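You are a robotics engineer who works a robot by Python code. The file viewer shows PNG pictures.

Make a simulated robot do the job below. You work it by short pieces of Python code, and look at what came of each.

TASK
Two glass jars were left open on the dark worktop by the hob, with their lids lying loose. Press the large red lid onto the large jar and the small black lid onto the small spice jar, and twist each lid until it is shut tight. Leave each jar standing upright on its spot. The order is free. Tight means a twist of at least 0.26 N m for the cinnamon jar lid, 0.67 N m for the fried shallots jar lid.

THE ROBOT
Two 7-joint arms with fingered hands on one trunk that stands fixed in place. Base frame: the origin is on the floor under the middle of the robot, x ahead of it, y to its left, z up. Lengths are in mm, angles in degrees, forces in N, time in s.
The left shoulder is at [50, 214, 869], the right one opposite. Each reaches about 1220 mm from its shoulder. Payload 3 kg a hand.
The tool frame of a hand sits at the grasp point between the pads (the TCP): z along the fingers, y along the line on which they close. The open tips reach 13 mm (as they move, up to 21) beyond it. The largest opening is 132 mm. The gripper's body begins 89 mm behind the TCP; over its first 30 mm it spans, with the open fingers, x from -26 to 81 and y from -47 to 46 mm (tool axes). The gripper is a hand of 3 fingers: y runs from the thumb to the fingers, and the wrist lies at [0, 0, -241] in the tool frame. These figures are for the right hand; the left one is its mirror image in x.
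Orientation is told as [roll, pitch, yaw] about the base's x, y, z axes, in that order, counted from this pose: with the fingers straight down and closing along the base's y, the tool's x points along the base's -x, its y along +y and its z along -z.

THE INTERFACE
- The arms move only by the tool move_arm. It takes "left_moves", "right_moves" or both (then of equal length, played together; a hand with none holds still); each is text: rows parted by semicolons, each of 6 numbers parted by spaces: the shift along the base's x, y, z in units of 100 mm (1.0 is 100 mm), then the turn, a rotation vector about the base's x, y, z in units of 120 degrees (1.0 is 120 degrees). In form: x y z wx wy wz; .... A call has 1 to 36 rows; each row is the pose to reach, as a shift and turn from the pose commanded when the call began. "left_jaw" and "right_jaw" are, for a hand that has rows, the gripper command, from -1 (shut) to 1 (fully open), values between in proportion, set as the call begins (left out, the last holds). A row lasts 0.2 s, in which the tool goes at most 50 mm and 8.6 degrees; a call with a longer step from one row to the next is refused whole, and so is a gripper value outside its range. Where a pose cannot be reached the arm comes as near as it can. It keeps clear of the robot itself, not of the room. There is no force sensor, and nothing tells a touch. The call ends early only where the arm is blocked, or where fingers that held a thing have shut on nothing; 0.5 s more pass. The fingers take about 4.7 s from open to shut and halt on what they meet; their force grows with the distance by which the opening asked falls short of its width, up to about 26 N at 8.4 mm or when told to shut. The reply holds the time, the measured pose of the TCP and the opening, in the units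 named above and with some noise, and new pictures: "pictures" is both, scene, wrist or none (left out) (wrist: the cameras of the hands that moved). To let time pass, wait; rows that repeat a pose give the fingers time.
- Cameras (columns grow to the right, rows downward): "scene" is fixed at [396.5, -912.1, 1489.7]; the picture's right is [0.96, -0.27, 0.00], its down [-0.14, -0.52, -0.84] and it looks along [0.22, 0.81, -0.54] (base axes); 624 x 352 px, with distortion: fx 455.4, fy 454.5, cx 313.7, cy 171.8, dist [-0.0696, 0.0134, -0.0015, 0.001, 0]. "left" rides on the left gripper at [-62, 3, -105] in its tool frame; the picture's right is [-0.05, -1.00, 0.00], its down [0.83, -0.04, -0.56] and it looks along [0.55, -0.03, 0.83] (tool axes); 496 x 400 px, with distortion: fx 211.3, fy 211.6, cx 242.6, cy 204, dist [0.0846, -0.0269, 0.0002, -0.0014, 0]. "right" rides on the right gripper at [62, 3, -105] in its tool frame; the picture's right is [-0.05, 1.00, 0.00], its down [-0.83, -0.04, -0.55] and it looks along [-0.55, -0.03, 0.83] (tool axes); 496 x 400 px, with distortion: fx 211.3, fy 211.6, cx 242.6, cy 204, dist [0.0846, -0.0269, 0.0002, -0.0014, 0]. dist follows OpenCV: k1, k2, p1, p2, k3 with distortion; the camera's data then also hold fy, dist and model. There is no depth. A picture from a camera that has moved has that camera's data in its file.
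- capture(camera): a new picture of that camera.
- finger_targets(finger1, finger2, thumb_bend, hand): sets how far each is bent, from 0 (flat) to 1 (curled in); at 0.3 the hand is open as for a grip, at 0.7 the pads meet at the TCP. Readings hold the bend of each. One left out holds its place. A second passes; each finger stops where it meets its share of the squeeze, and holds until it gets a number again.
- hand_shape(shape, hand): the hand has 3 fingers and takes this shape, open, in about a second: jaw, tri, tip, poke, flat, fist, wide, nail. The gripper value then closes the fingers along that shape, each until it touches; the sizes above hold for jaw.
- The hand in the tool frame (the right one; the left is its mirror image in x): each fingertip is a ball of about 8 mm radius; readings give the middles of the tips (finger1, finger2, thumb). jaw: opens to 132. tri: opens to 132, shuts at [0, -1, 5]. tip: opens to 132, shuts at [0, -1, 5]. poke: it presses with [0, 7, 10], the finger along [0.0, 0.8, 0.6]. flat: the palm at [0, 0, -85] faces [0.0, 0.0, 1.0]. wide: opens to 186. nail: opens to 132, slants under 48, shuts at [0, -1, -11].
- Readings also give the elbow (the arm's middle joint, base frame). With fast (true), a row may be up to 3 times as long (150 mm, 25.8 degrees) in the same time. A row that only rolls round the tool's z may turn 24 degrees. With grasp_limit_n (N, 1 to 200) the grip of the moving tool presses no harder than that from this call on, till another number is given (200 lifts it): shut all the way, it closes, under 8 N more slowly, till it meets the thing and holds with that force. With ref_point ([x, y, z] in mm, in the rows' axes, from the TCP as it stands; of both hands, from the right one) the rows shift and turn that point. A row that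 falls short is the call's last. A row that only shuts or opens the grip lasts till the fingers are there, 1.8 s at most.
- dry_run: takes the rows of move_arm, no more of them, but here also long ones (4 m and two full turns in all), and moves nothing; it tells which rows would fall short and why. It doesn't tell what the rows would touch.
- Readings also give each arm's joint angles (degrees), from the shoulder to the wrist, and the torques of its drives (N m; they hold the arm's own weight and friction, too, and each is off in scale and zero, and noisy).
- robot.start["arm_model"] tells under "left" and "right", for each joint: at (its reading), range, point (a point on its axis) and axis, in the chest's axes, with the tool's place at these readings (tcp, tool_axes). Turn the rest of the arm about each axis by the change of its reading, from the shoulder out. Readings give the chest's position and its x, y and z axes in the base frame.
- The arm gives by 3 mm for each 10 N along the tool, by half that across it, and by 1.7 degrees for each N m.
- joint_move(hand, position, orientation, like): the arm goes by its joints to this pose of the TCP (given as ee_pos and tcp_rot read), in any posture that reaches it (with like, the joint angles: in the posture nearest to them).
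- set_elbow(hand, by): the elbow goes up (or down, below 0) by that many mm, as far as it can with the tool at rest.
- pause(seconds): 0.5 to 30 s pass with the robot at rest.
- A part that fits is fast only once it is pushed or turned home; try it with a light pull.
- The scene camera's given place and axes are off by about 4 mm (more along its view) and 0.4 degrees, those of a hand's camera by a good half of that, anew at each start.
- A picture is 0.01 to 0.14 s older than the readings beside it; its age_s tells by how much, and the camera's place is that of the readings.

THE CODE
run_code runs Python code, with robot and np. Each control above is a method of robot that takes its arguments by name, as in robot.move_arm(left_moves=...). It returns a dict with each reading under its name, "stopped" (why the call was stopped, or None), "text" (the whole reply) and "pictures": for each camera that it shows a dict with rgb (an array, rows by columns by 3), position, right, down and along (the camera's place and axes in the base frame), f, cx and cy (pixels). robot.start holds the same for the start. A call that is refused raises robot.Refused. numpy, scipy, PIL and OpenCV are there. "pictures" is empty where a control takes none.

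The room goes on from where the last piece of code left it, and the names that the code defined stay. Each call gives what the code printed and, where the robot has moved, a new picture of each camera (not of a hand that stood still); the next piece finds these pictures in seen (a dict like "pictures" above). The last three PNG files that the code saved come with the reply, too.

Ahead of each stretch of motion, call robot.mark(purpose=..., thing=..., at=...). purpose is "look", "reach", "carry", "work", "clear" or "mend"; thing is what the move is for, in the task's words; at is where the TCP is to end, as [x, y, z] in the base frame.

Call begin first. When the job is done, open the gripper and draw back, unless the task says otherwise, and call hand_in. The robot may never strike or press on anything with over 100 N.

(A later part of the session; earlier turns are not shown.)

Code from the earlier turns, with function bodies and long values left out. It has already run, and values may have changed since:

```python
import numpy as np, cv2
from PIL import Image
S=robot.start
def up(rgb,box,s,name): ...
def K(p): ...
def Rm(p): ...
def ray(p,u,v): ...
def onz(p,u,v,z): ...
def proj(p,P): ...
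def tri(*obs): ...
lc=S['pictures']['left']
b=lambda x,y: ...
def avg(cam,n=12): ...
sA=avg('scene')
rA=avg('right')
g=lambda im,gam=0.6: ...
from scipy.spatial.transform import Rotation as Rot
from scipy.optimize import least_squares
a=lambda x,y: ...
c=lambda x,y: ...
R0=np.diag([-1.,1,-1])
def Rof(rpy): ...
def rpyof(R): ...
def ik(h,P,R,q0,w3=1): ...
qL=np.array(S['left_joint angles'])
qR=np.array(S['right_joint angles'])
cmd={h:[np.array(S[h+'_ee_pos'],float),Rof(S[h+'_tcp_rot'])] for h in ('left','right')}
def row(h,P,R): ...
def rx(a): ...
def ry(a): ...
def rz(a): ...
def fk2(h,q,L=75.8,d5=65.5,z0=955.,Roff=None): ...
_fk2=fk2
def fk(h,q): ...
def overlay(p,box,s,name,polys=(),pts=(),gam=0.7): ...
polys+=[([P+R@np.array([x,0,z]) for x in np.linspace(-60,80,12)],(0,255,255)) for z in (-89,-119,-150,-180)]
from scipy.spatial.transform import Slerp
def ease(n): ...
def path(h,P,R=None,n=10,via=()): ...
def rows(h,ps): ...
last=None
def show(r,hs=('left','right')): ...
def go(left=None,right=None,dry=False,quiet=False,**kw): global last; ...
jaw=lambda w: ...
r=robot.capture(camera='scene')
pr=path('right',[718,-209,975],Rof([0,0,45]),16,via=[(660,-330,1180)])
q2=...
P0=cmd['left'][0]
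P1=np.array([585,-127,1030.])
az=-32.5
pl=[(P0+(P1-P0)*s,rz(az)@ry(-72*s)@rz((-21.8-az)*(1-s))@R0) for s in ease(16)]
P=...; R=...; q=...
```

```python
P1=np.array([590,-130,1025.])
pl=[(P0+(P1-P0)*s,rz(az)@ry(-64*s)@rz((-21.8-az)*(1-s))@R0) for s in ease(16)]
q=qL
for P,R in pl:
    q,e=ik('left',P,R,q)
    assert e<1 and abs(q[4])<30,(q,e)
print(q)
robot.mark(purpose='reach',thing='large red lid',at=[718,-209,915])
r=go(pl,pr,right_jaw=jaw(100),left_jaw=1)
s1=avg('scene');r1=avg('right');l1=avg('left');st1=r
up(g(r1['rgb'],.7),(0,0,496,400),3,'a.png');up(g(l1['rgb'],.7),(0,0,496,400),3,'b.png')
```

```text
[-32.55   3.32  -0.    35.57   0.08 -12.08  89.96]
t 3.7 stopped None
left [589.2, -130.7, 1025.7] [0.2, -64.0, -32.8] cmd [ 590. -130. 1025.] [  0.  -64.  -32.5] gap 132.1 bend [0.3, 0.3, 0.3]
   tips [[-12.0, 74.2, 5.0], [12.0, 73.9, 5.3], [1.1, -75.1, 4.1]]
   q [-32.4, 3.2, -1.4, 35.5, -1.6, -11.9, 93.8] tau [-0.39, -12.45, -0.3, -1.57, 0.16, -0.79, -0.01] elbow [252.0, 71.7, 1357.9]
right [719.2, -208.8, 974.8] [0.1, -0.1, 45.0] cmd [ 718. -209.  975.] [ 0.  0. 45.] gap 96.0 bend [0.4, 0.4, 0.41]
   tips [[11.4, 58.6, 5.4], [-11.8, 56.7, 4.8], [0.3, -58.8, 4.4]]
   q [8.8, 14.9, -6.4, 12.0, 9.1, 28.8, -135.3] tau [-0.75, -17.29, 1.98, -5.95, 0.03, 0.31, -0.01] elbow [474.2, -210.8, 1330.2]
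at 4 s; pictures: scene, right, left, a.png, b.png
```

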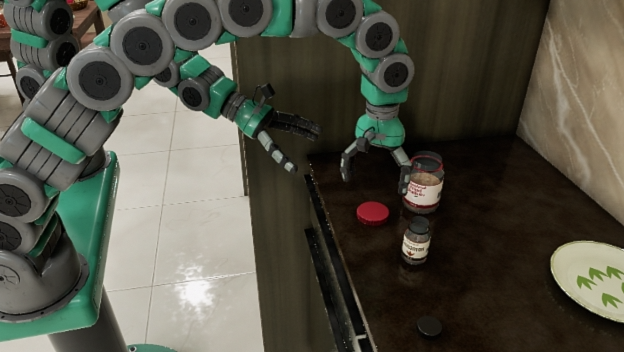

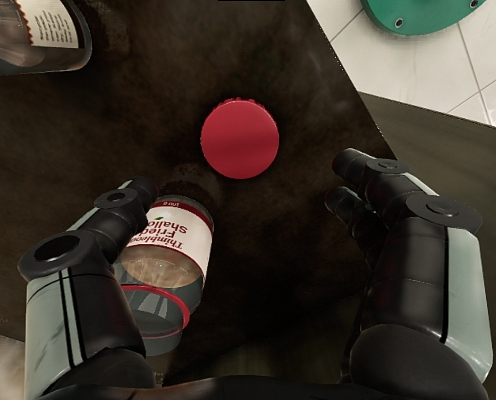

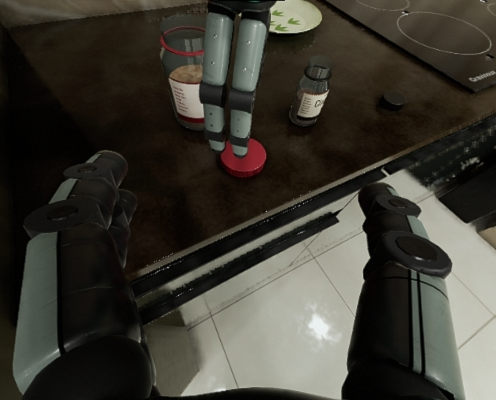

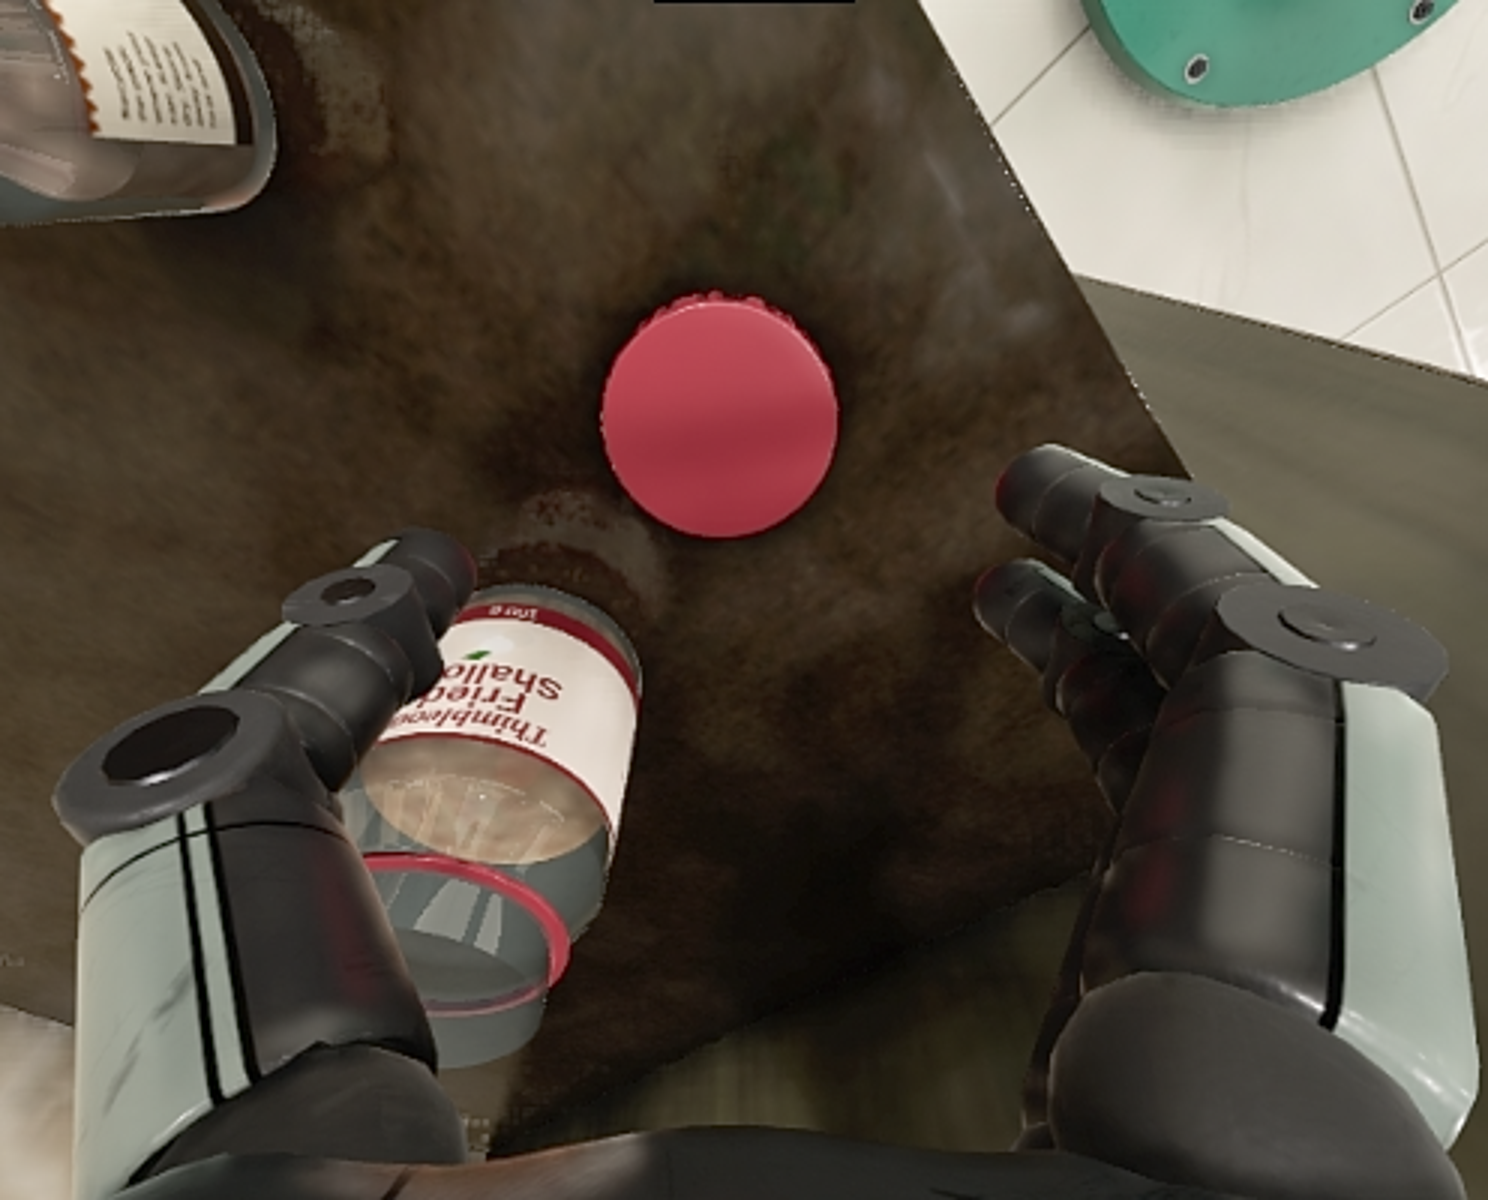

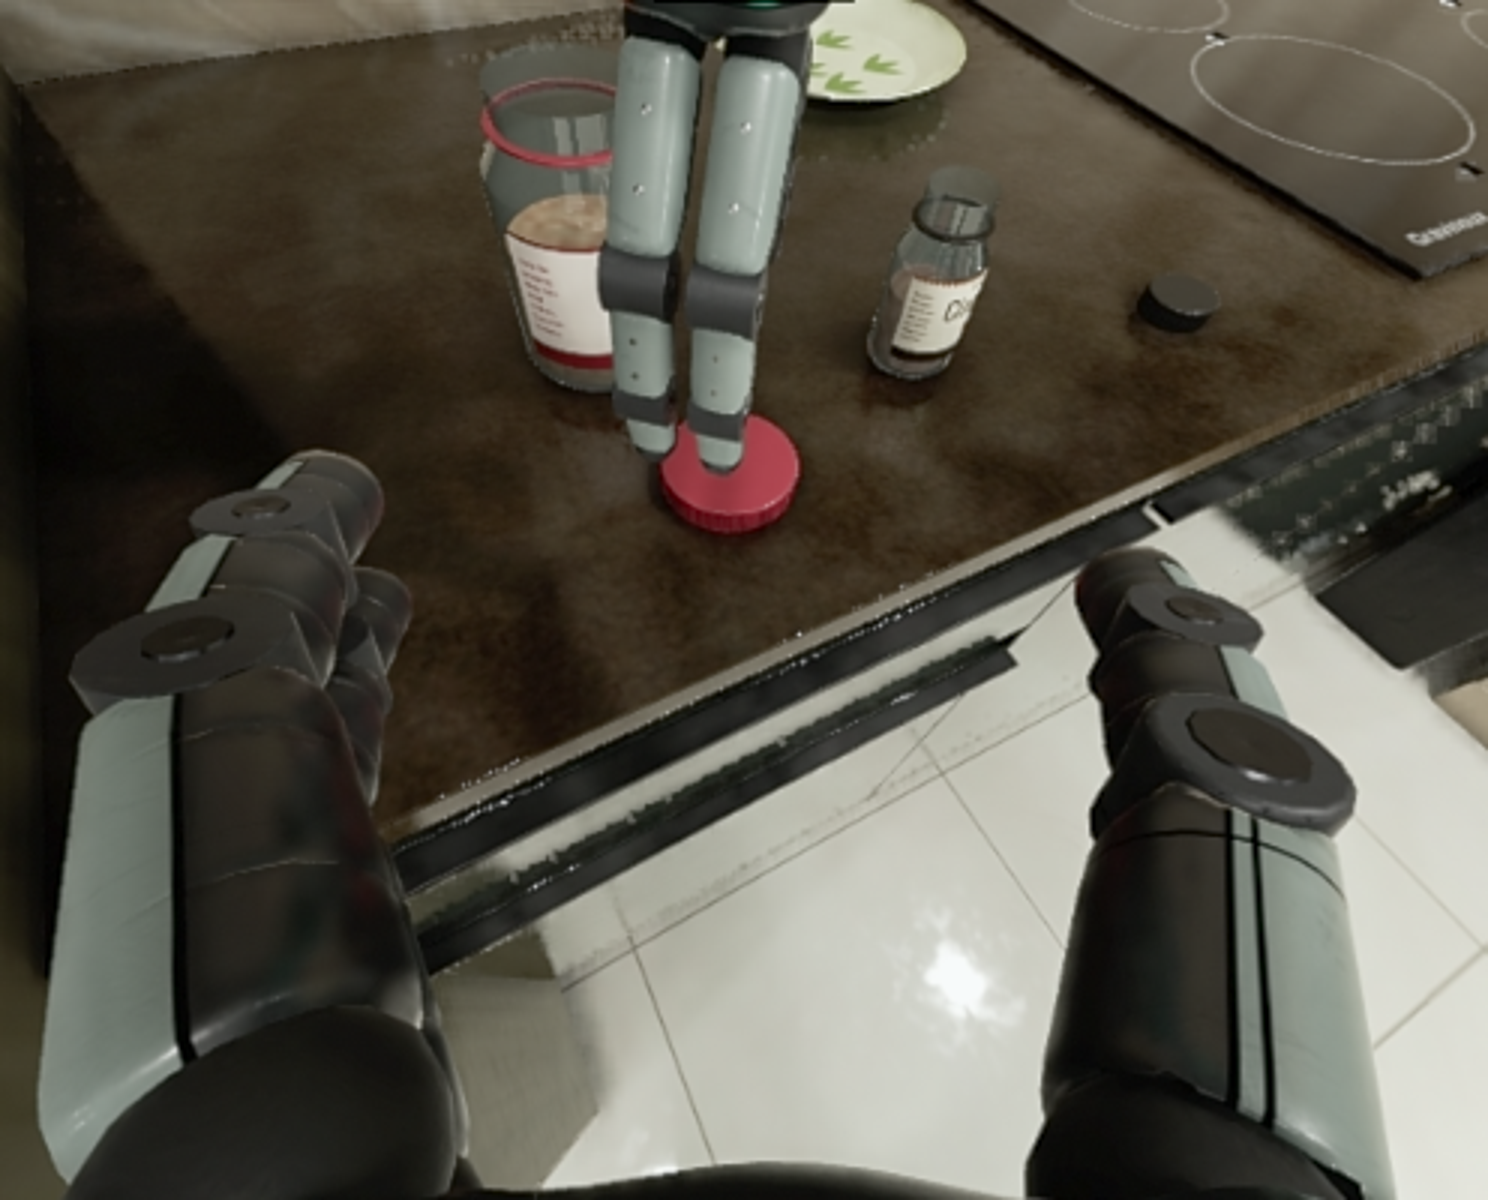

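```python
up(g(l1['rgb'],.6),(150,0,280,190),7,'a.png');up(g(l1['rgb'],.6),(280,45,420,135),9,'b.png');up(g(r1['rgb'],.6),(100,85,290,365),5,'c.png')
c=lambda x,y:(x/3-.5,y/3-.5)
print(tri((r1,*c(720,420)),(l1,*c(730,465))),tri((r1,*c(720,420)),(sA,*a(222,568))),tri((l1,*c(730,465)),(sA,*a(222,568))))
print(r1['position'],r['right_ee_pos'],l1['position'])
```

```text
(array([ 715.38, -214.86,  896.7 ]), [0.6, 0.6]) (array([ 711.6 , -219.19,  915.57]), [1.2, 1.2]) (array([ 713.82, -210.6 ,  905.75]), [3.9, 3.9])
[ 671.7 -250.4 1078.5] [719.2, -208.8, 974.8] [ 535.1  -91.8 1127.9]
at 4 s; pictures: a.png, b.png, c.png
```

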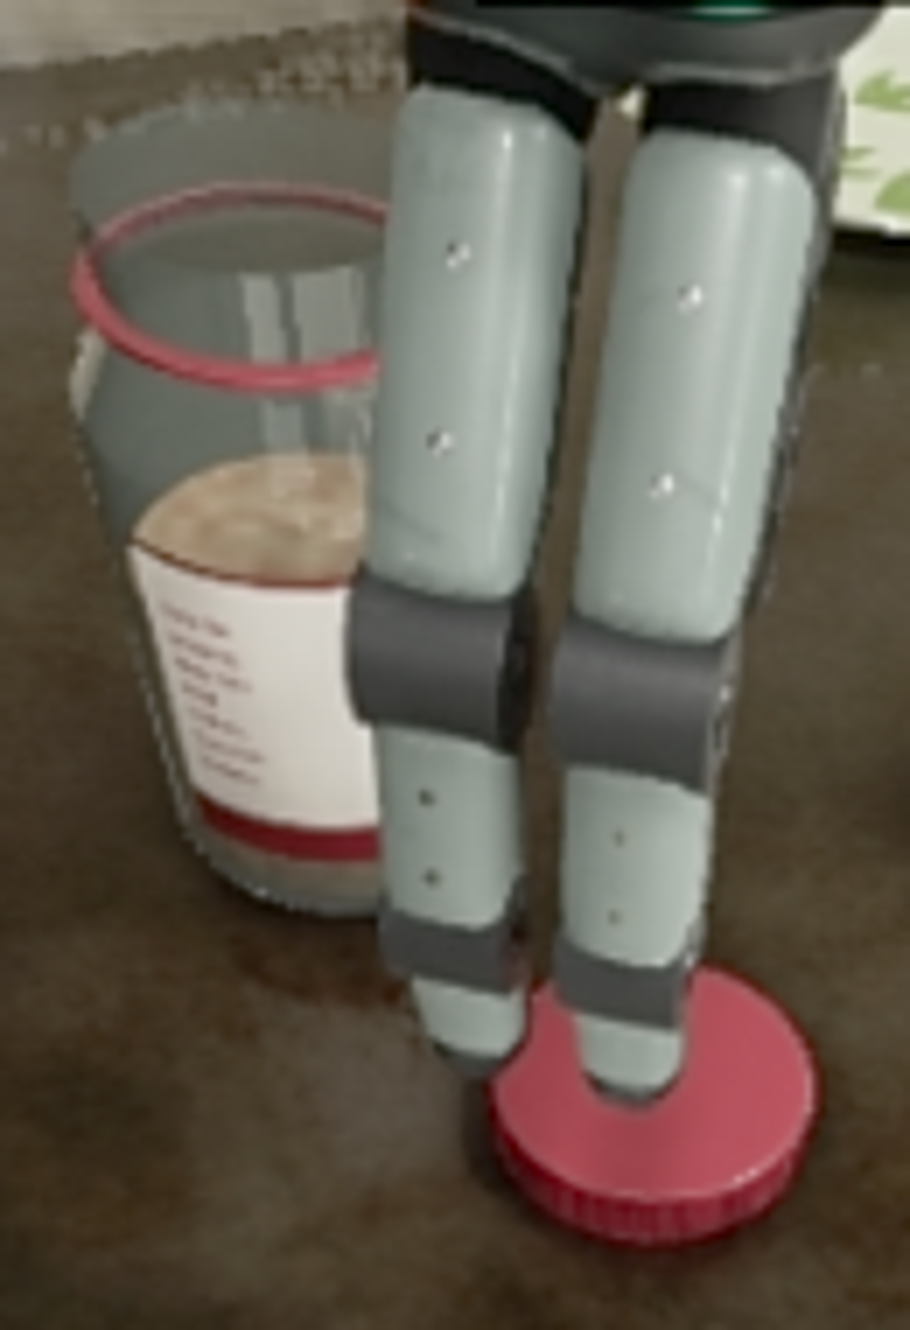

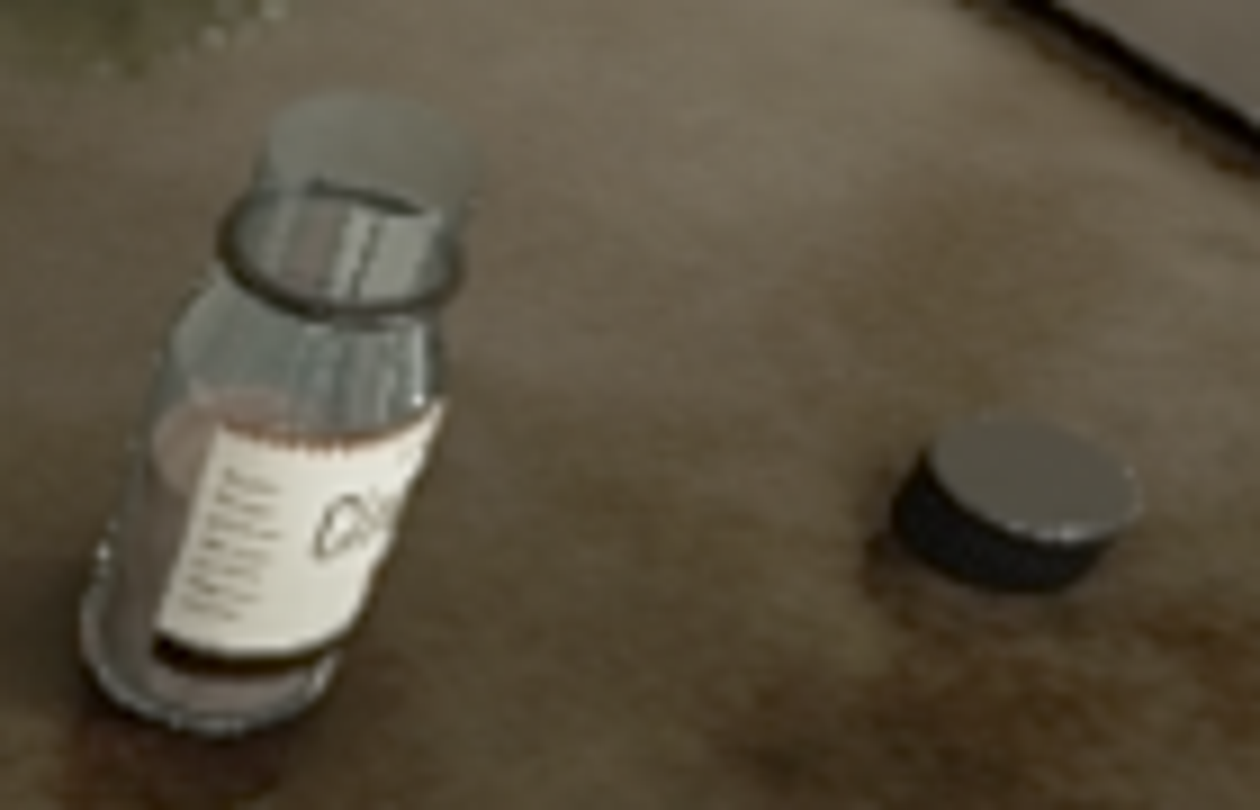

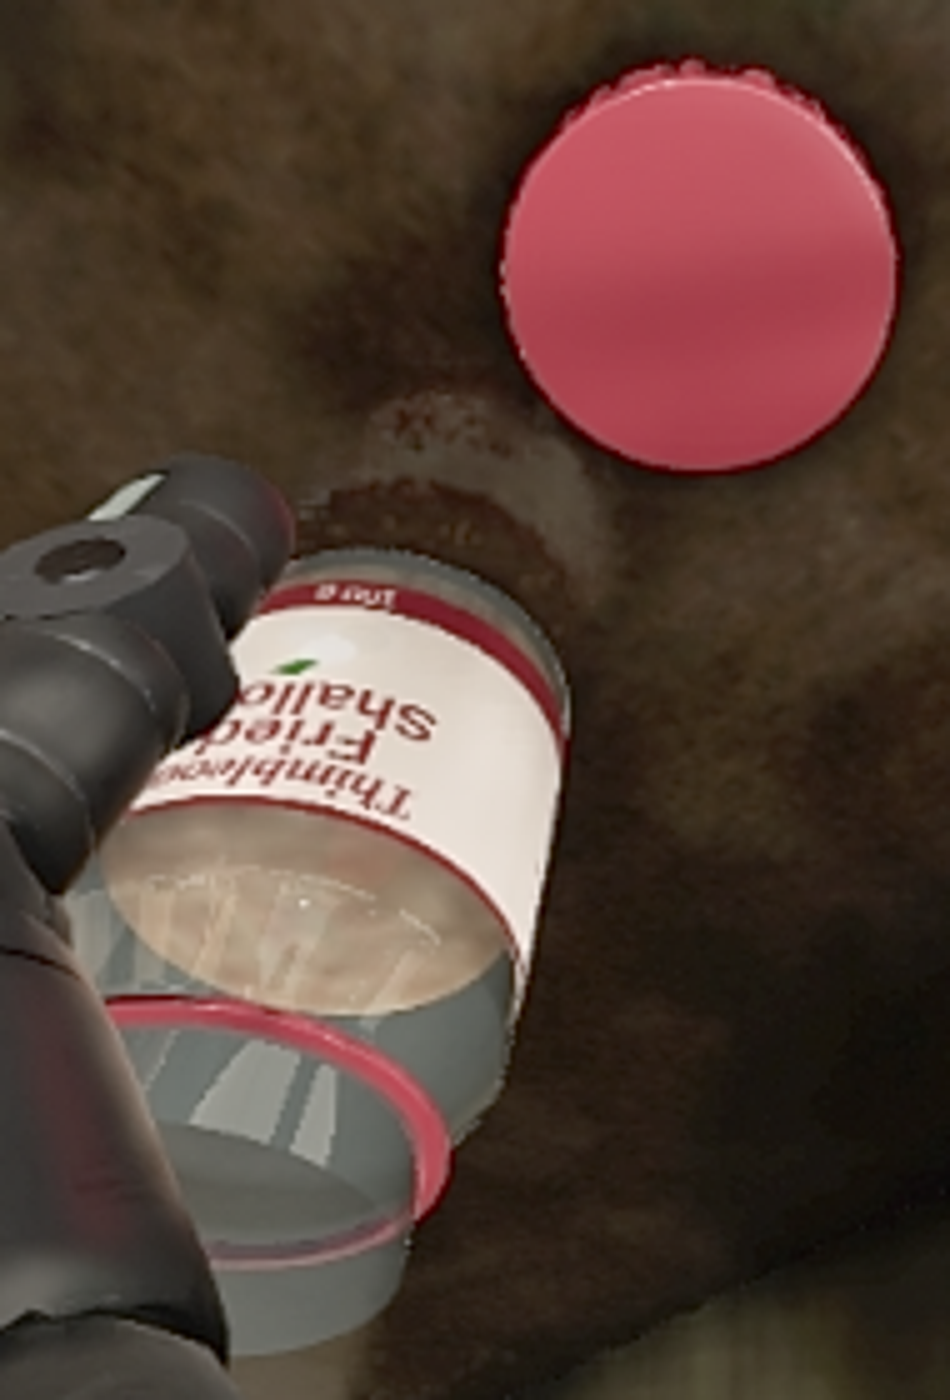

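```python
FR={'s':(sA,'scene'),'r0':(rA,'right'),'l0':(lc,'left'),'r1':(r1,'right'),'l1':(l1,'left')}
def cr(x0,y0,s,L): return np.array([(x0+x/s-.5,y0+y/s-.5) for x,y in L])
SA=lambda L:cr(345,140,8,L);SB=lambda L:cr(330,130,5,L);R0c=lambda L:cr(235,210,10,L);LA=lambda L:cr(150,0,7,L);LB=lambda L:cr(280,45,9,L);RC=lambda L:cr(100,85,5,L)
V=dict(T=888,rx=715,ry=-215,rz=900,rR=35,bx=830,by=-205,bzr=998,bRr=34,bzt=1012,bRn=32,bl1=960,bl0=910,bR=42,sx=744,sy=-353,szr=962,sRr=18,szt=976,sRn=16,kx=692,ky=-513,kz=902,kR=19,sl1=945,sl0=905,sR=24)
CI=dict(rt=('rx','ry','rz','rR'),rb=('rx','ry','T','rR'),br=('bx','by','bzr','bRr'),bt=('bx','by','bzt','bRn'),b1=('bx','by','bl1','bR'),b0=('bx','by','bl0','bR'),sr=('sx','sy','szr','sRr'),st=('sx','sy','szt','sRn'),kt=('kx','ky','kz','kR'),kb=('kx','ky','T','kR'),s1=('sx','sy','sl1','sR'),s0=('sx','sy','sl0','sR'))
OB=[('r1','rt',RC([(700,77),(503,270),(898,270),(705,471),(560,133),(842,133),(560,412),(843,412)])),
('r1','rb',RC([(690,61)])),
('l1','rt',LA([(490,1095),(818,1085),(650,1201),(715,969),(785,1012),(530,1165),(770,1165)])),
('l1','rb',LA([(650,1244),(560,1222),(750,1218)])),
('s','rt',SA([(88,572),(358,572),(220,486),(225,651),(130,508),(315,512),(130,628),(320,628)])),
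('s','rb',SA([(225,686),(300,668)])),
('r1','br',RC([(120,1015),(200,1011),(300,1033),(380,1078),(434,1160),(400,1229),(320,1257),(240,1264)])),
('l1','br',LA([(85,285),(140,345),(270,378),(370,368),(140,217),(250,192),(370,208)])),
('s','br',SA([(524,180),(580,234),(670,253),(750,237),(779,205),(720,146),(630,126),(560,138)])),
('r1','bt',RC([(240,1354),(320,1343),(385,1305),(220,1135),(300,1162),(365,1205)])),
('l1','bt',LA([(72,180),(130,127),(240,100),(370,122),(200,267),(290,274),(360,264)])),
('s','bt',SA([(640,86),(570,100),(720,102),(770,142)])),
('r1','b1',RC([(150,812),(250,803),(350,822),(450,875),(505,940)])),
('l1','b1',LA([(140,542),(200,570),(280,584),(350,583)])),
('s','b1',SA([(520,320),(580,352),(660,366),(740,358)])),
('r1','b0',RC([(270,613),(350,605),(430,622),(500,665),(550,722)])),
('l1','b0',LA([(205,795),(260,820),(320,829),(375,828)])),
('s','b0',SA([(480,470),(530,505),(610,526),(700,520)])),
('l1','sr',LB([(228,240),(260,290),(340,314),(420,303),(455,265),(400,206),(330,188)])),
('s','sr',SA([(514,700),(540,737),(600,752),(655,740),(677,710),(600,656)])),
('r0','sr',R0c([(835,435),(860,398),(915,384),(970,398),(987,430),(910,479)])),
('l1','st',LB([(268,140),(300,102),(360,92),(440,118),(480,170)])),
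('s','st',SA([(533,645),(560,615),(605,606),(650,620),(673,655)])),
('r0','st',R0c([(860,495),(920,521),(975,507),(999,470)])),
('l1','s1',LB([(225,422),(280,438),(350,440),(410,420)])),
('s','s1',SA([(490,785),(540,814),(600,823),(655,812)])),
('r0','s1',R0c([(800,370),(840,333),(895,318),(945,327)])),
('l1','s0',LB([(162,628),(200,650),(260,658),(320,645)])),
('s','s0',SA([(470,912),(520,940),(580,950),(630,942)])),
('r0','s0',R0c([(755,265),(800,230),(860,216),(900,224)])),
('l1','kt',LB([(928,460),(960,425),(1020,417),(1100,447),(1139,500),(1100,535),(1040,533),(960,502)])),
('l1','kb',LB([(897,525),(940,568),(1020,591),(1075,580)])),
('r0','kt',R0c([(150,320),(222,270),(292,320),(222,370),(172,285),(272,285)])),
('r0','kb',R0c([(222,238),(180,250),(265,252)])),
('s','kt',SB([(436,975),(495,931),(562,985),(505,1030)])),
]
PT=[]  # (frame, world point or names, uv, sigma)
def tipsW(st,h): return [np.array(st[h+'_ee_pos'])+Rof(st[h+'_tcp_rot'])@np.array(t) for t in st[h+'_fingertips']]
t=tipsW(S,'right')
for P,uv in zip(t,cr(60,0,6,[(714,661),(812,663),(466,1022)])): PT.append(('s',P,uv,1.5))
t=tipsW(S,'left')
for P,uv in zip(t,cr(60,0,6,[(1019,268),(954,268),(846,418)])): PT.append(('s',P,uv,1.5))
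t=tipsW(st1,'right')
for P,uv in zip(t,LA([(633,1058),(474,1027)])): PT.append(('l1',P,uv,1.5))
V.update(wx=489,wy=88,gx=800,gy=-230,gz=925)
PT+=[('r0',('wx','wy',0),c(1028,160),1.),('l0',('wx','wy',0),(217,70),1.5),('r1',('gx','gy','gz'),RC([(296,667)])[0],.4),('s',('gx','gy','gz'),SA([(567,451)])[0],.4)]
def corr(p,e):
    q=dict(p);R=Rm(p);q['position']=p['position']+R@e[:3];R=R@Rot.from_rotvec(np.radians(e[3:])).as_matrix()
    q['right'],q['down'],q['along']=R.T;return q
TH=np.linspace(0,2*np.pi,181)
def circ(x,y,z,R): return np.c_[x+R*np.cos(TH),y+R*np.sin(TH),np.full(len(TH),z)]
_nc={}
def normed(p,uv):
    k=(p['f'],uv.tobytes())
    if k not in _nc: _nc[k]=np.c_[cv2.undistortPointsIter(uv.reshape(-1,1,2).astype(float),K(p),np.array(p['dist']),None,None,(3,100,1e-9))[:,0],np.ones(len(uv))]
    return _nc[k]
def cres(p,C,uv):
    x,y,z,R=C;H=Rm(p).T@np.c_[[R,0,0],[0,R,0],np.array([x,y,z])-p['position']];Hi=np.linalg.inv(H)
    Q=Hi.T@np.diag([1,1,-1.])@Hi;n=normed(p,uv);l=n@Q
    return (l*n).sum(1)/(2*np.linalg.norm(l[:,:2],axis=1))*p['f']
E={}
def BA(pr=True):
    global E,FE
    ks=list(V);cams=['scene','left','right'];fs=[f for f in FR if FR[f][1]!='scene']
    x0=np.r_[[V[k] for k in ks],np.zeros(18+6*len(fs))];n=len(ks)
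    def un(x):
        v=dict(zip(ks,x));e={c_:x[n+6*i:n+6*i+6] for i,c_ in enumerate(cams)};fe={f:x[n+18+6*i:n+24+6*i] for i,f in enumerate(fs)};return v,e,fe
    def f(x):
        v,e,fe=un(x);P={k:corr(p,e[c_]+fe.get(k,0)) for k,(p,c_) in FR.items()};res=[]
        for fr,ci,uv in OB: res.append(cres(P[fr],[v[k] for k in CI[ci]],uv)/0.4)
        for fr,X,uv,s in PT: res.append((proj(P[fr],[v[k] if isinstance(k,str) else k for k in X])[0]-uv)/s)
        res.append(e['scene']/[3,3,6,.3,.3,.3])
        for h in ('left','right'): res.append(e[h]/[1.8,1.8,3,.2,.2,.2])
        for k in fs: res.append(fe[k]/[.4,.4,.4,.1,.1,.1])
        return np.concatenate(res)
    s=least_squares(f,x0,loss='soft_l1',f_scale=2);v,E,FE=un(s.x);V.update(v)
    sd=np.sqrt(np.diag(np.linalg.pinv(s.jac.T@s.jac)))
    if pr: print(' '.join('%s=%.1f(%.1f)'%(k,v[k],sd[i]) for i,k in enumerate(ks)));print(E,'rms',np.sqrt(np.mean(s.fun**2)))
    return s
s=BA()
```

```text
T=891.5(1.6) rx=716.4(1.2) ry=-212.9(0.9) rz=903.9(1.6) rR=33.3(0.2) bx=833.2(1.7) by=-201.7(1.0) bzr=996.2(1.4) bRr=31.9(0.2) bzt=1009.4(1.4) bRn=30.0(0.3) bl1=967.0(1.5) bl0=915.3(1.7) bR=39.0(0.6) sx=747.1(1.4) sy=-352.1(1.2) szr=963.2(1.4) sRr=17.7(0.2) szt=977.3(1.4) sRn=15.9(0.3) kx=696.1(1.4) ky=-513.3(1.6) kz=902.9(1.7) kR=19.3(0.2) sl1=947.6(1.7) sl0=908.9(1.8) sR=24.0(0.9) wx=491.9(4.2) wy=88.9(4.7) gx=804.0(1.9) gy=-228.0(1.1) gz=935.0(1.9)
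{'scene': array([ 0.33,  0.95,  0.73, -0.27,  0.  , -0.23]), 'left': array([-1.32, -1.28, -2.34,  0.12,  0.  ,  0.06]), 'right': array([ 0.36,  1.7 , -2.47, -0.04,  0.1 , -0.05])} rms 0.7668527702315974
at 4 s; pictures: none, as the robot has not moved
```

```python
r=go(right=path('right',[716,-213,907.5],None,7),right_jaw=jaw(84));st2=r
s2=avg('scene');r2=avg('right');l2=avg('left')
up(g(r2['rgb'],.6),(130,90,370,280),5,'a.png');up(g(l2['rgb'],.6),(180,100,300,210),9,'b.png');up(g(s2['rgb'],.6),(330,170,430,250),10,'c.png')
```

```text
t 5.4 stopped None
left [589.4, -130.9, 1026.2] [0.2, -64.0, -32.8] cmd [ 590. -130. 1025.] [  0.  -64.  -32.5] gap 132.1 bend [0.3, 0.3, 0.3]
   tips [[-12.0, 74.2, 5.0], [12.0, 73.9, 5.3], [1.1, -75.1, 4.1]]
   q [-32.5, 3.2, -1.4, 35.5, -1.5, -12.0, 93.8] tau [-0.07, -13.91, -0.08, -1.86, 0.06, -0.84, -0.07] elbow [252.0, 71.7, 1357.9]
right [716.3, -211.7, 908.7] [0.0, -0.2, 45.0] cmd [ 716.  -213.   907.5] [ 0.  0. 45.] gap 82.4 bend [0.45, 0.45, 0.45]
   tips [[12.4, 49.1, 4.8], [-11.4, 49.8, 5.0], [0.1, -51.0, 3.6]]
   q [8.2, 15.4, -6.4, 14.4, 9.2, 25.1, -136.2] tau [-0.73, -19.73, 2.13, -5.13, 0.04, 0.02, -0.04] elbow [488.2, -208.1, 1301.7]
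at 5 s; pictures: scene, right, a.png, b.png, c.png
```

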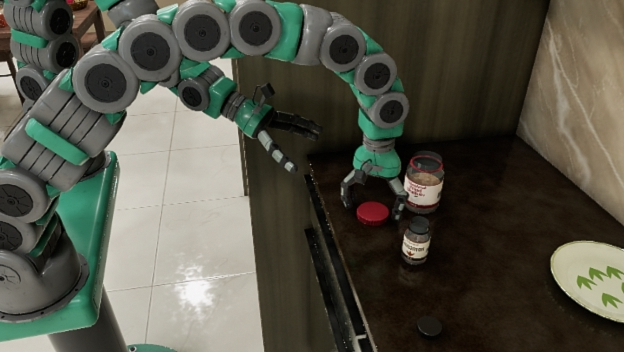

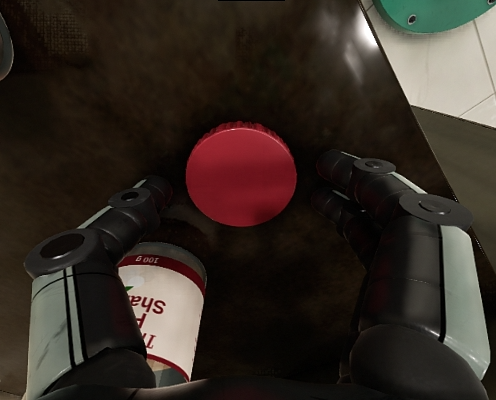

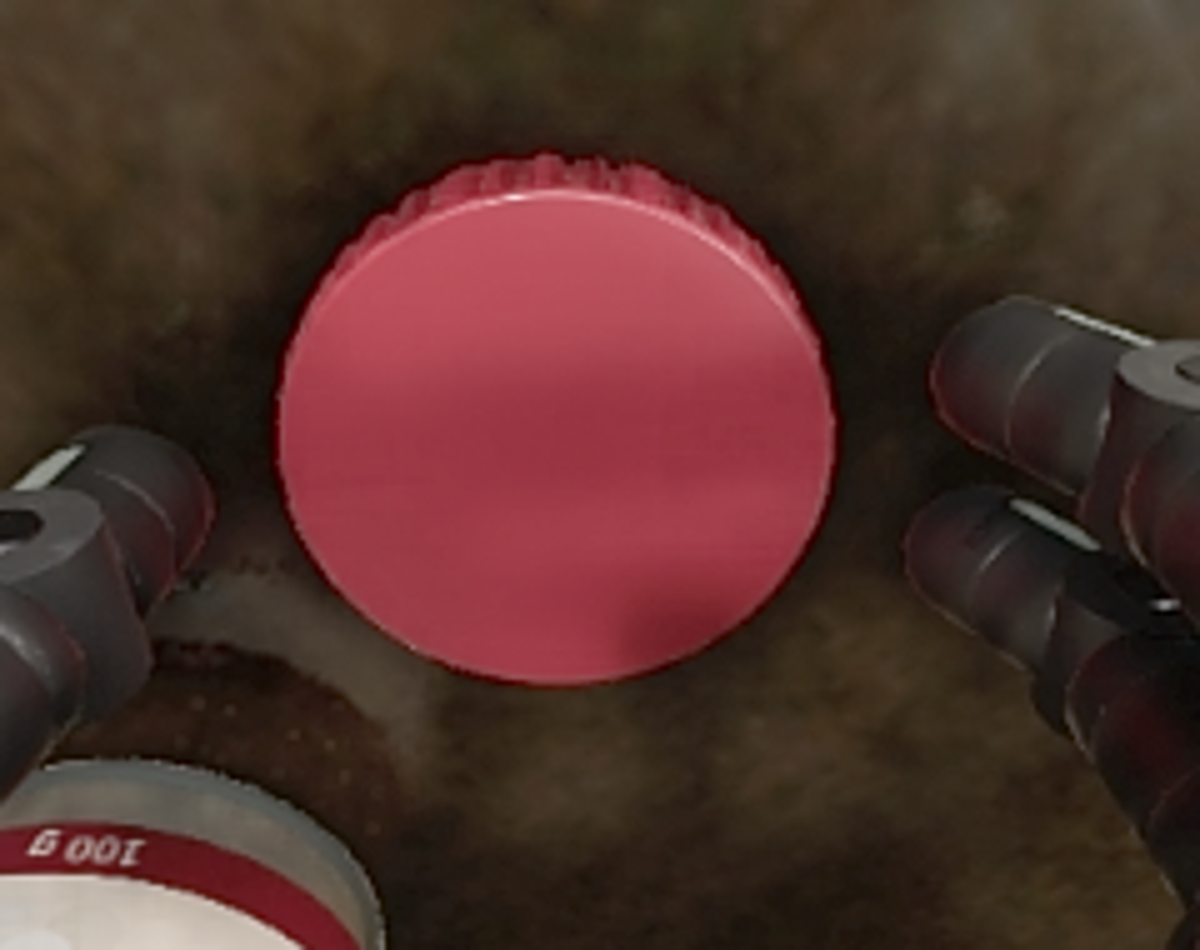

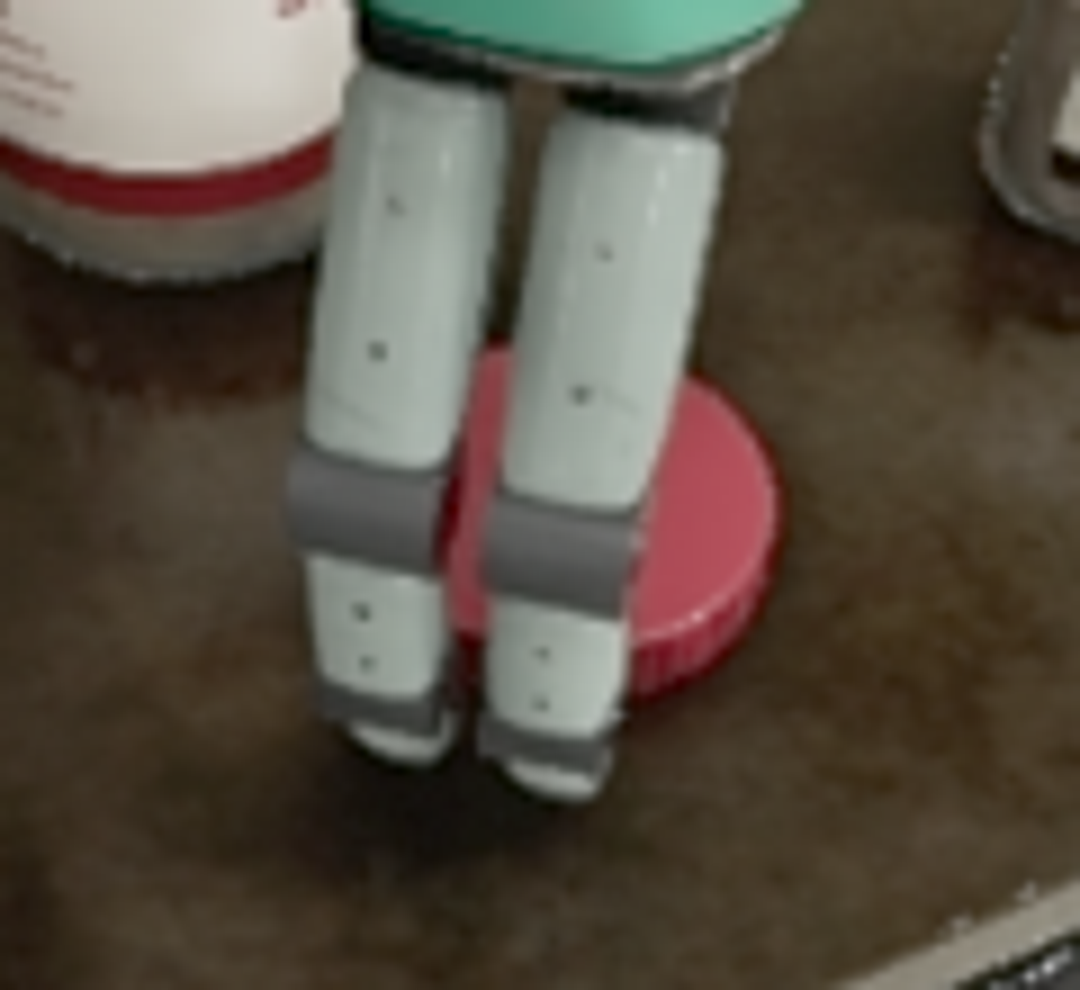

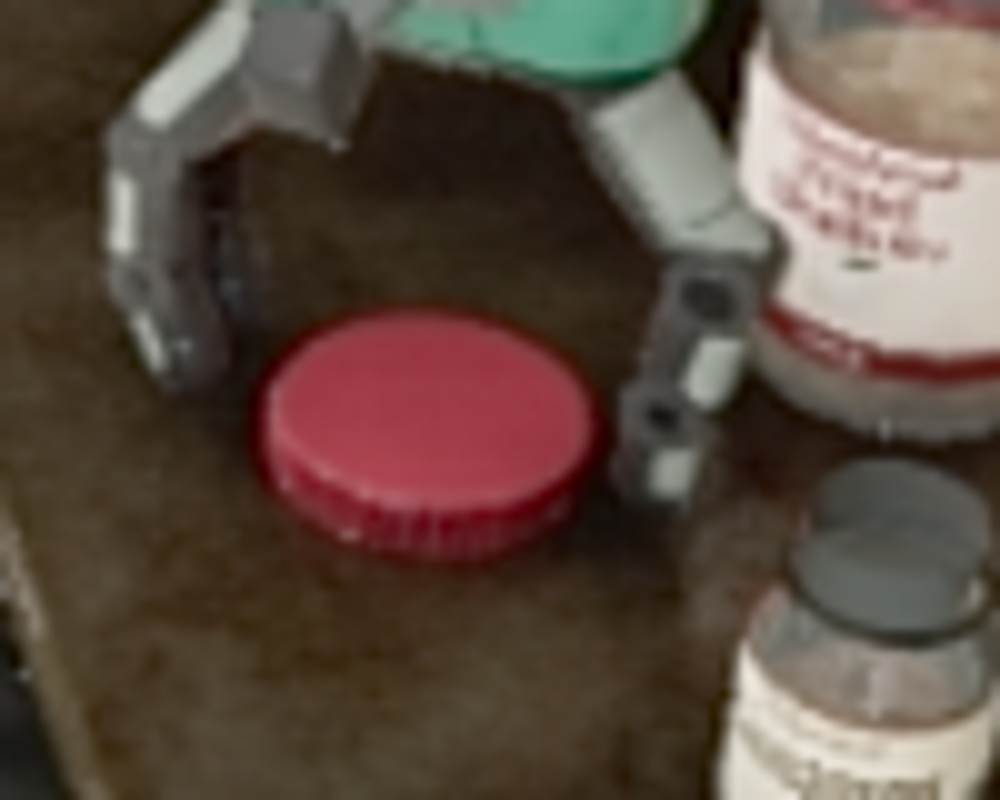

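```python
FR['r2']=(r2,'right');R2c=lambda L:cr(130,90,5,L)
OB+=[('r2','rt',R2c([(550,190),(278,430),(834,430),(560,687),(400,232),(720,232),(350,605),(765,590),(310,320),(803,320)])),('r2','rb',R2c([(548,154),(640,165),(470,167)])),
('r2','b0',R2c([(20,873),(120,874),(230,898),(300,935)])),('l1','b0',cr(180,100,9,[(10,143),(80,168),(160,176),(250,166),(320,135)]))]
SP=[]
t=tipsW(st2,'right')
SP+=[('r2',t[0],R2c([(931,385),(945,340),(975,310),(950,420)])),('r2',t[1],R2c([(905,545),(920,510),(960,488),(920,583)])),('r2',t[2],R2c([(214,510),(195,463),(150,433),(200,555)]))]
t=tipsW(st1,'left');C3=lambda L:cr(0,0,3,L)
SP+=[('l1',t[0],C3([(330,451),(365,465),(383,500)])),('l1',t[1],C3([(375,568),(402,582),(412,610)])),('l1',t[2],C3([(1076,590),(1092,562),(1125,549)]))]
def BA(pr=True):
    global E,FE
    ks=list(V);cams=['scene','left','right'];fs=[f for f in FR if FR[f][1]!='scene']
    x0=np.r_[[V[k] for k in ks],np.zeros(18+6*len(fs))];n=len(ks)
    def un(x):
        v=dict(zip(ks,x));e={c_:x[n+6*i:n+6*i+6] for i,c_ in enumerate(cams)};fe={f:x[n+18+6*i:n+24+6*i] for i,f in enumerate(fs)};return v,e,fe
    def f(x):
        v,e,fe=un(x);P={k:corr(p,e[c_]+fe.get(k,0)) for k,(p,c_) in FR.items()};res=[]
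        for fr,ci,uv in OB: res.append(cres(P[fr],[v[k] if k in v else eval(k,{},v) for k in CI[ci]],uv)/0.4)
        for fr,X,uv,s in PT: res.append((proj(P[fr],[v[k] if isinstance(k,str) else k for k in X])[0]-uv)/s)
        for fr,X,uv in SP:
            d=normed(P[fr],uv)@Rm(P[fr]).T;d/=np.linalg.norm(d,axis=1)[:,None]
            res.append((np.linalg.norm(np.cross(d,X-P[fr]['position']),axis=1)-8.3)/1.0)
        res.append(e['scene']/[3,3,6,.3,.3,.3])
        for h in ('left','right'): res.append(e[h]/[1.8,1.8,3,.2,.2,.2])
        for k in fs: res.append(fe[k]/[.4,.4,.4,.1,.1,.1])
        return np.concatenate(res)
    s=least_squares(f,x0,loss='soft_l1',f_scale=2);v,E,FE=un(s.x);V.update(v)
    sd=np.sqrt(np.diag(np.linalg.pinv(s.jac.T@s.jac)))
    if pr: print(' '.join('%s=%.1f(%.1f)'%(k,v[k],sd[i]) for i,k in enumerate(ks)));print(E,'rms',np.sqrt(np.mean(s.fun**2)))
    return s
s=BA()
CF=lambda k:corr(FR[k][0],E[FR[k][1]]+FE.get(k,0))
def ball(p,X,r=8):
    d=X-p['position'];d/=np.linalg.norm(d);u=np.cross(d,[0.3,.5,1]);u/=np.linalg.norm(u);w=np.cross(d,u);return X+r*(np.outer(np.cos(TH),u)+np.outer(np.sin(TH),w))
p=CF('r2');overlay(p,(130,90,370,280),5,'a.png',[(ball(p,X),(0,255,0)) for X in tipsW(st2,'right')]+[(circ(*[V[k] for k in CI[c_]]),(255,255,0)) for c_ in ('rt','rb')])
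```

```text
T=888.6(0.9) rx=717.0(0.5) ry=-213.4(0.4) rz=901.7(0.8) rR=33.2(0.2) bx=834.1(0.9) by=-201.9(0.5) bzr=994.1(0.8) bRr=31.9(0.2) bzt=1007.3(0.8) bRn=29.9(0.2) bl1=964.8(0.8) bl0=912.7(0.9) bR=39.0(0.5) sx=747.9(0.7) sy=-352.6(0.7) szr=960.8(0.8) sRr=17.7(0.2) szt=975.0(0.8) sRn=15.9(0.3) kx=697.1(0.9) ky=-514.2(1.0) kz=900.1(1.0) kR=19.3(0.2) sl1=945.3(1.1) sl0=906.5(1.3) sR=24.0(0.9) wx=492.0(4.1) wy=89.1(4.6) gx=804.9(1.3) gy=-228.4(0.6) gz=932.8(1.4)
{'scene': array([ 1.31,  0.75, -1.57, -0.38, -0.04, -0.17]), 'left': array([-1.27, -0.52,  0.06,  0.19, -0.05,  0.1 ]), 'right': array([-0.45,  1.02, -1.02, -0.03,  0.15,  0.01])} rms 0.856128334778062
at 5 s; pictures: a.png
```

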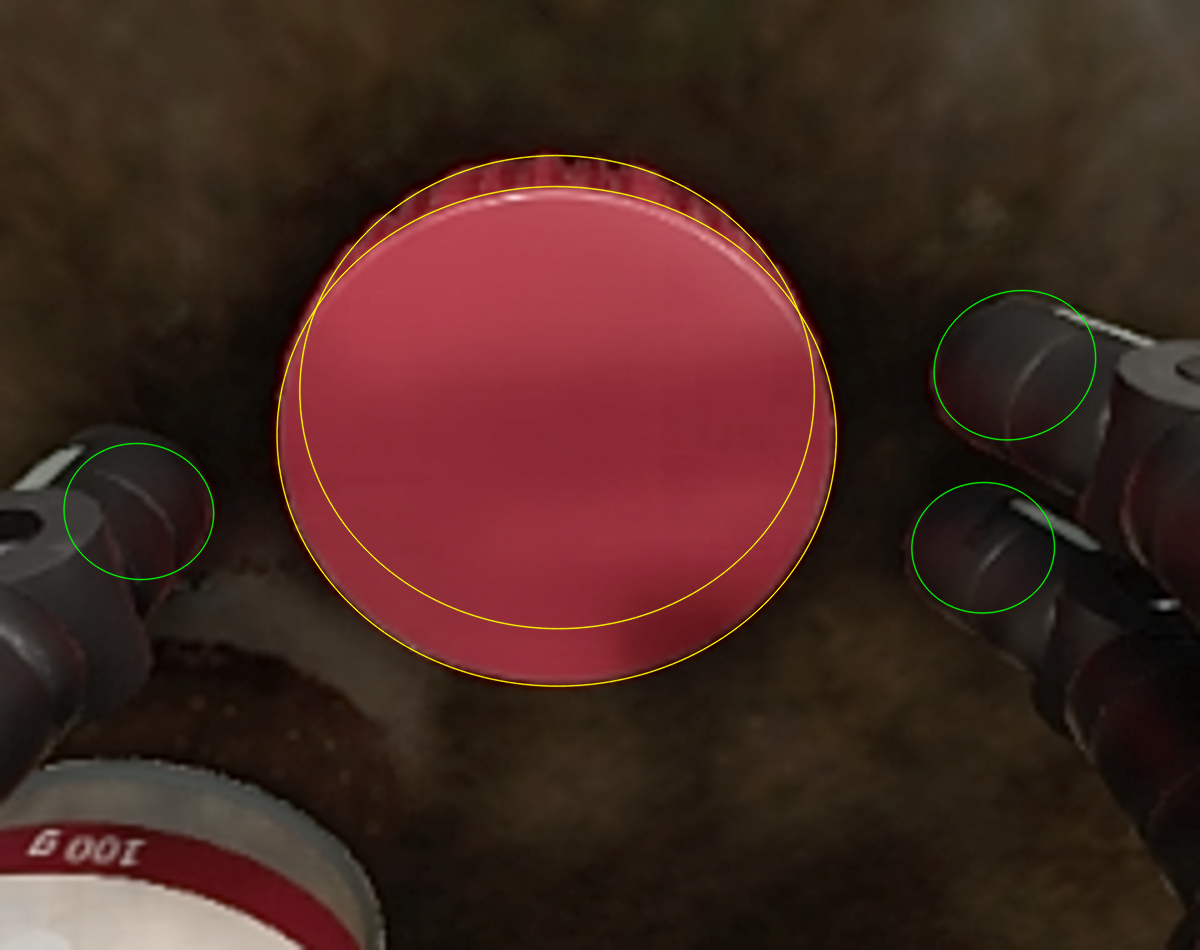

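```python
r=go(right=path('right',[717,-214.3,900.8],None,2),right_jaw=jaw(75),quiet=True);show(r,['right'])
r=go(right=path('right',cmd['right'][0],None,1),right_jaw=-1,quiet=True);show(r,['right']);st3=r
r3=avg('right');s3=avg('scene')
p=corr(r3,E['right']);overlay(p,(130,90,370,280),5,'a.png',[(ball(p,X),(0,255,0)) for X in tipsW(r,'right')]+[(circ(*[V[k] for k in CI[c_]]),(255,255,0)) for c_ in ('rt','rb')])
up(g(s3['rgb'],.6),(330,170,430,250),10,'c.png')
```

```text
t 6.3 stopped None
right [716.9, -213.2, 903.5] [0.2, -0.2, 45.0] cmd [ 717.  -214.3  900.8] [ 0.  0. 45.] gap 68.8 bend [0.49, 0.5, 0.49]
   tips [[12.4, 42.1, 4.5], [-11.6, 41.8, 5.1], [0.4, -42.6, 3.9]]
   q [8.3, 15.6, -6.3, 14.5, 9.2, 25.0, -136.3] tau [0.16, -14.07, 1.69, -0.21, -0.16, 0.44, -0.04] elbow [493.5, -209.3, 1298.1]
t 7.6 stopped None
right [716.9, -213.0, 903.3] [0.2, -0.2, 45.0] cmd [ 717.  -214.3  900.8] [ 0.  0. 45.] gap 57.8 bend [0.51, 0.52, 0.53]
   tips [[11.3, 39.3, 5.1], [-12.2, 39.2, 5.0], [-0.1, -36.7, 4.1]]
   q [8.2, 15.6, -6.3, 14.4, 9.2, 25.0, -136.3] tau [0.58, -14.5, 1.95, -1.4, -0.46, -0.68, 0.03] elbow [492.2, -210.6, 1299.3]
at 8 s; pictures: scene, right, a.png, c.png
```

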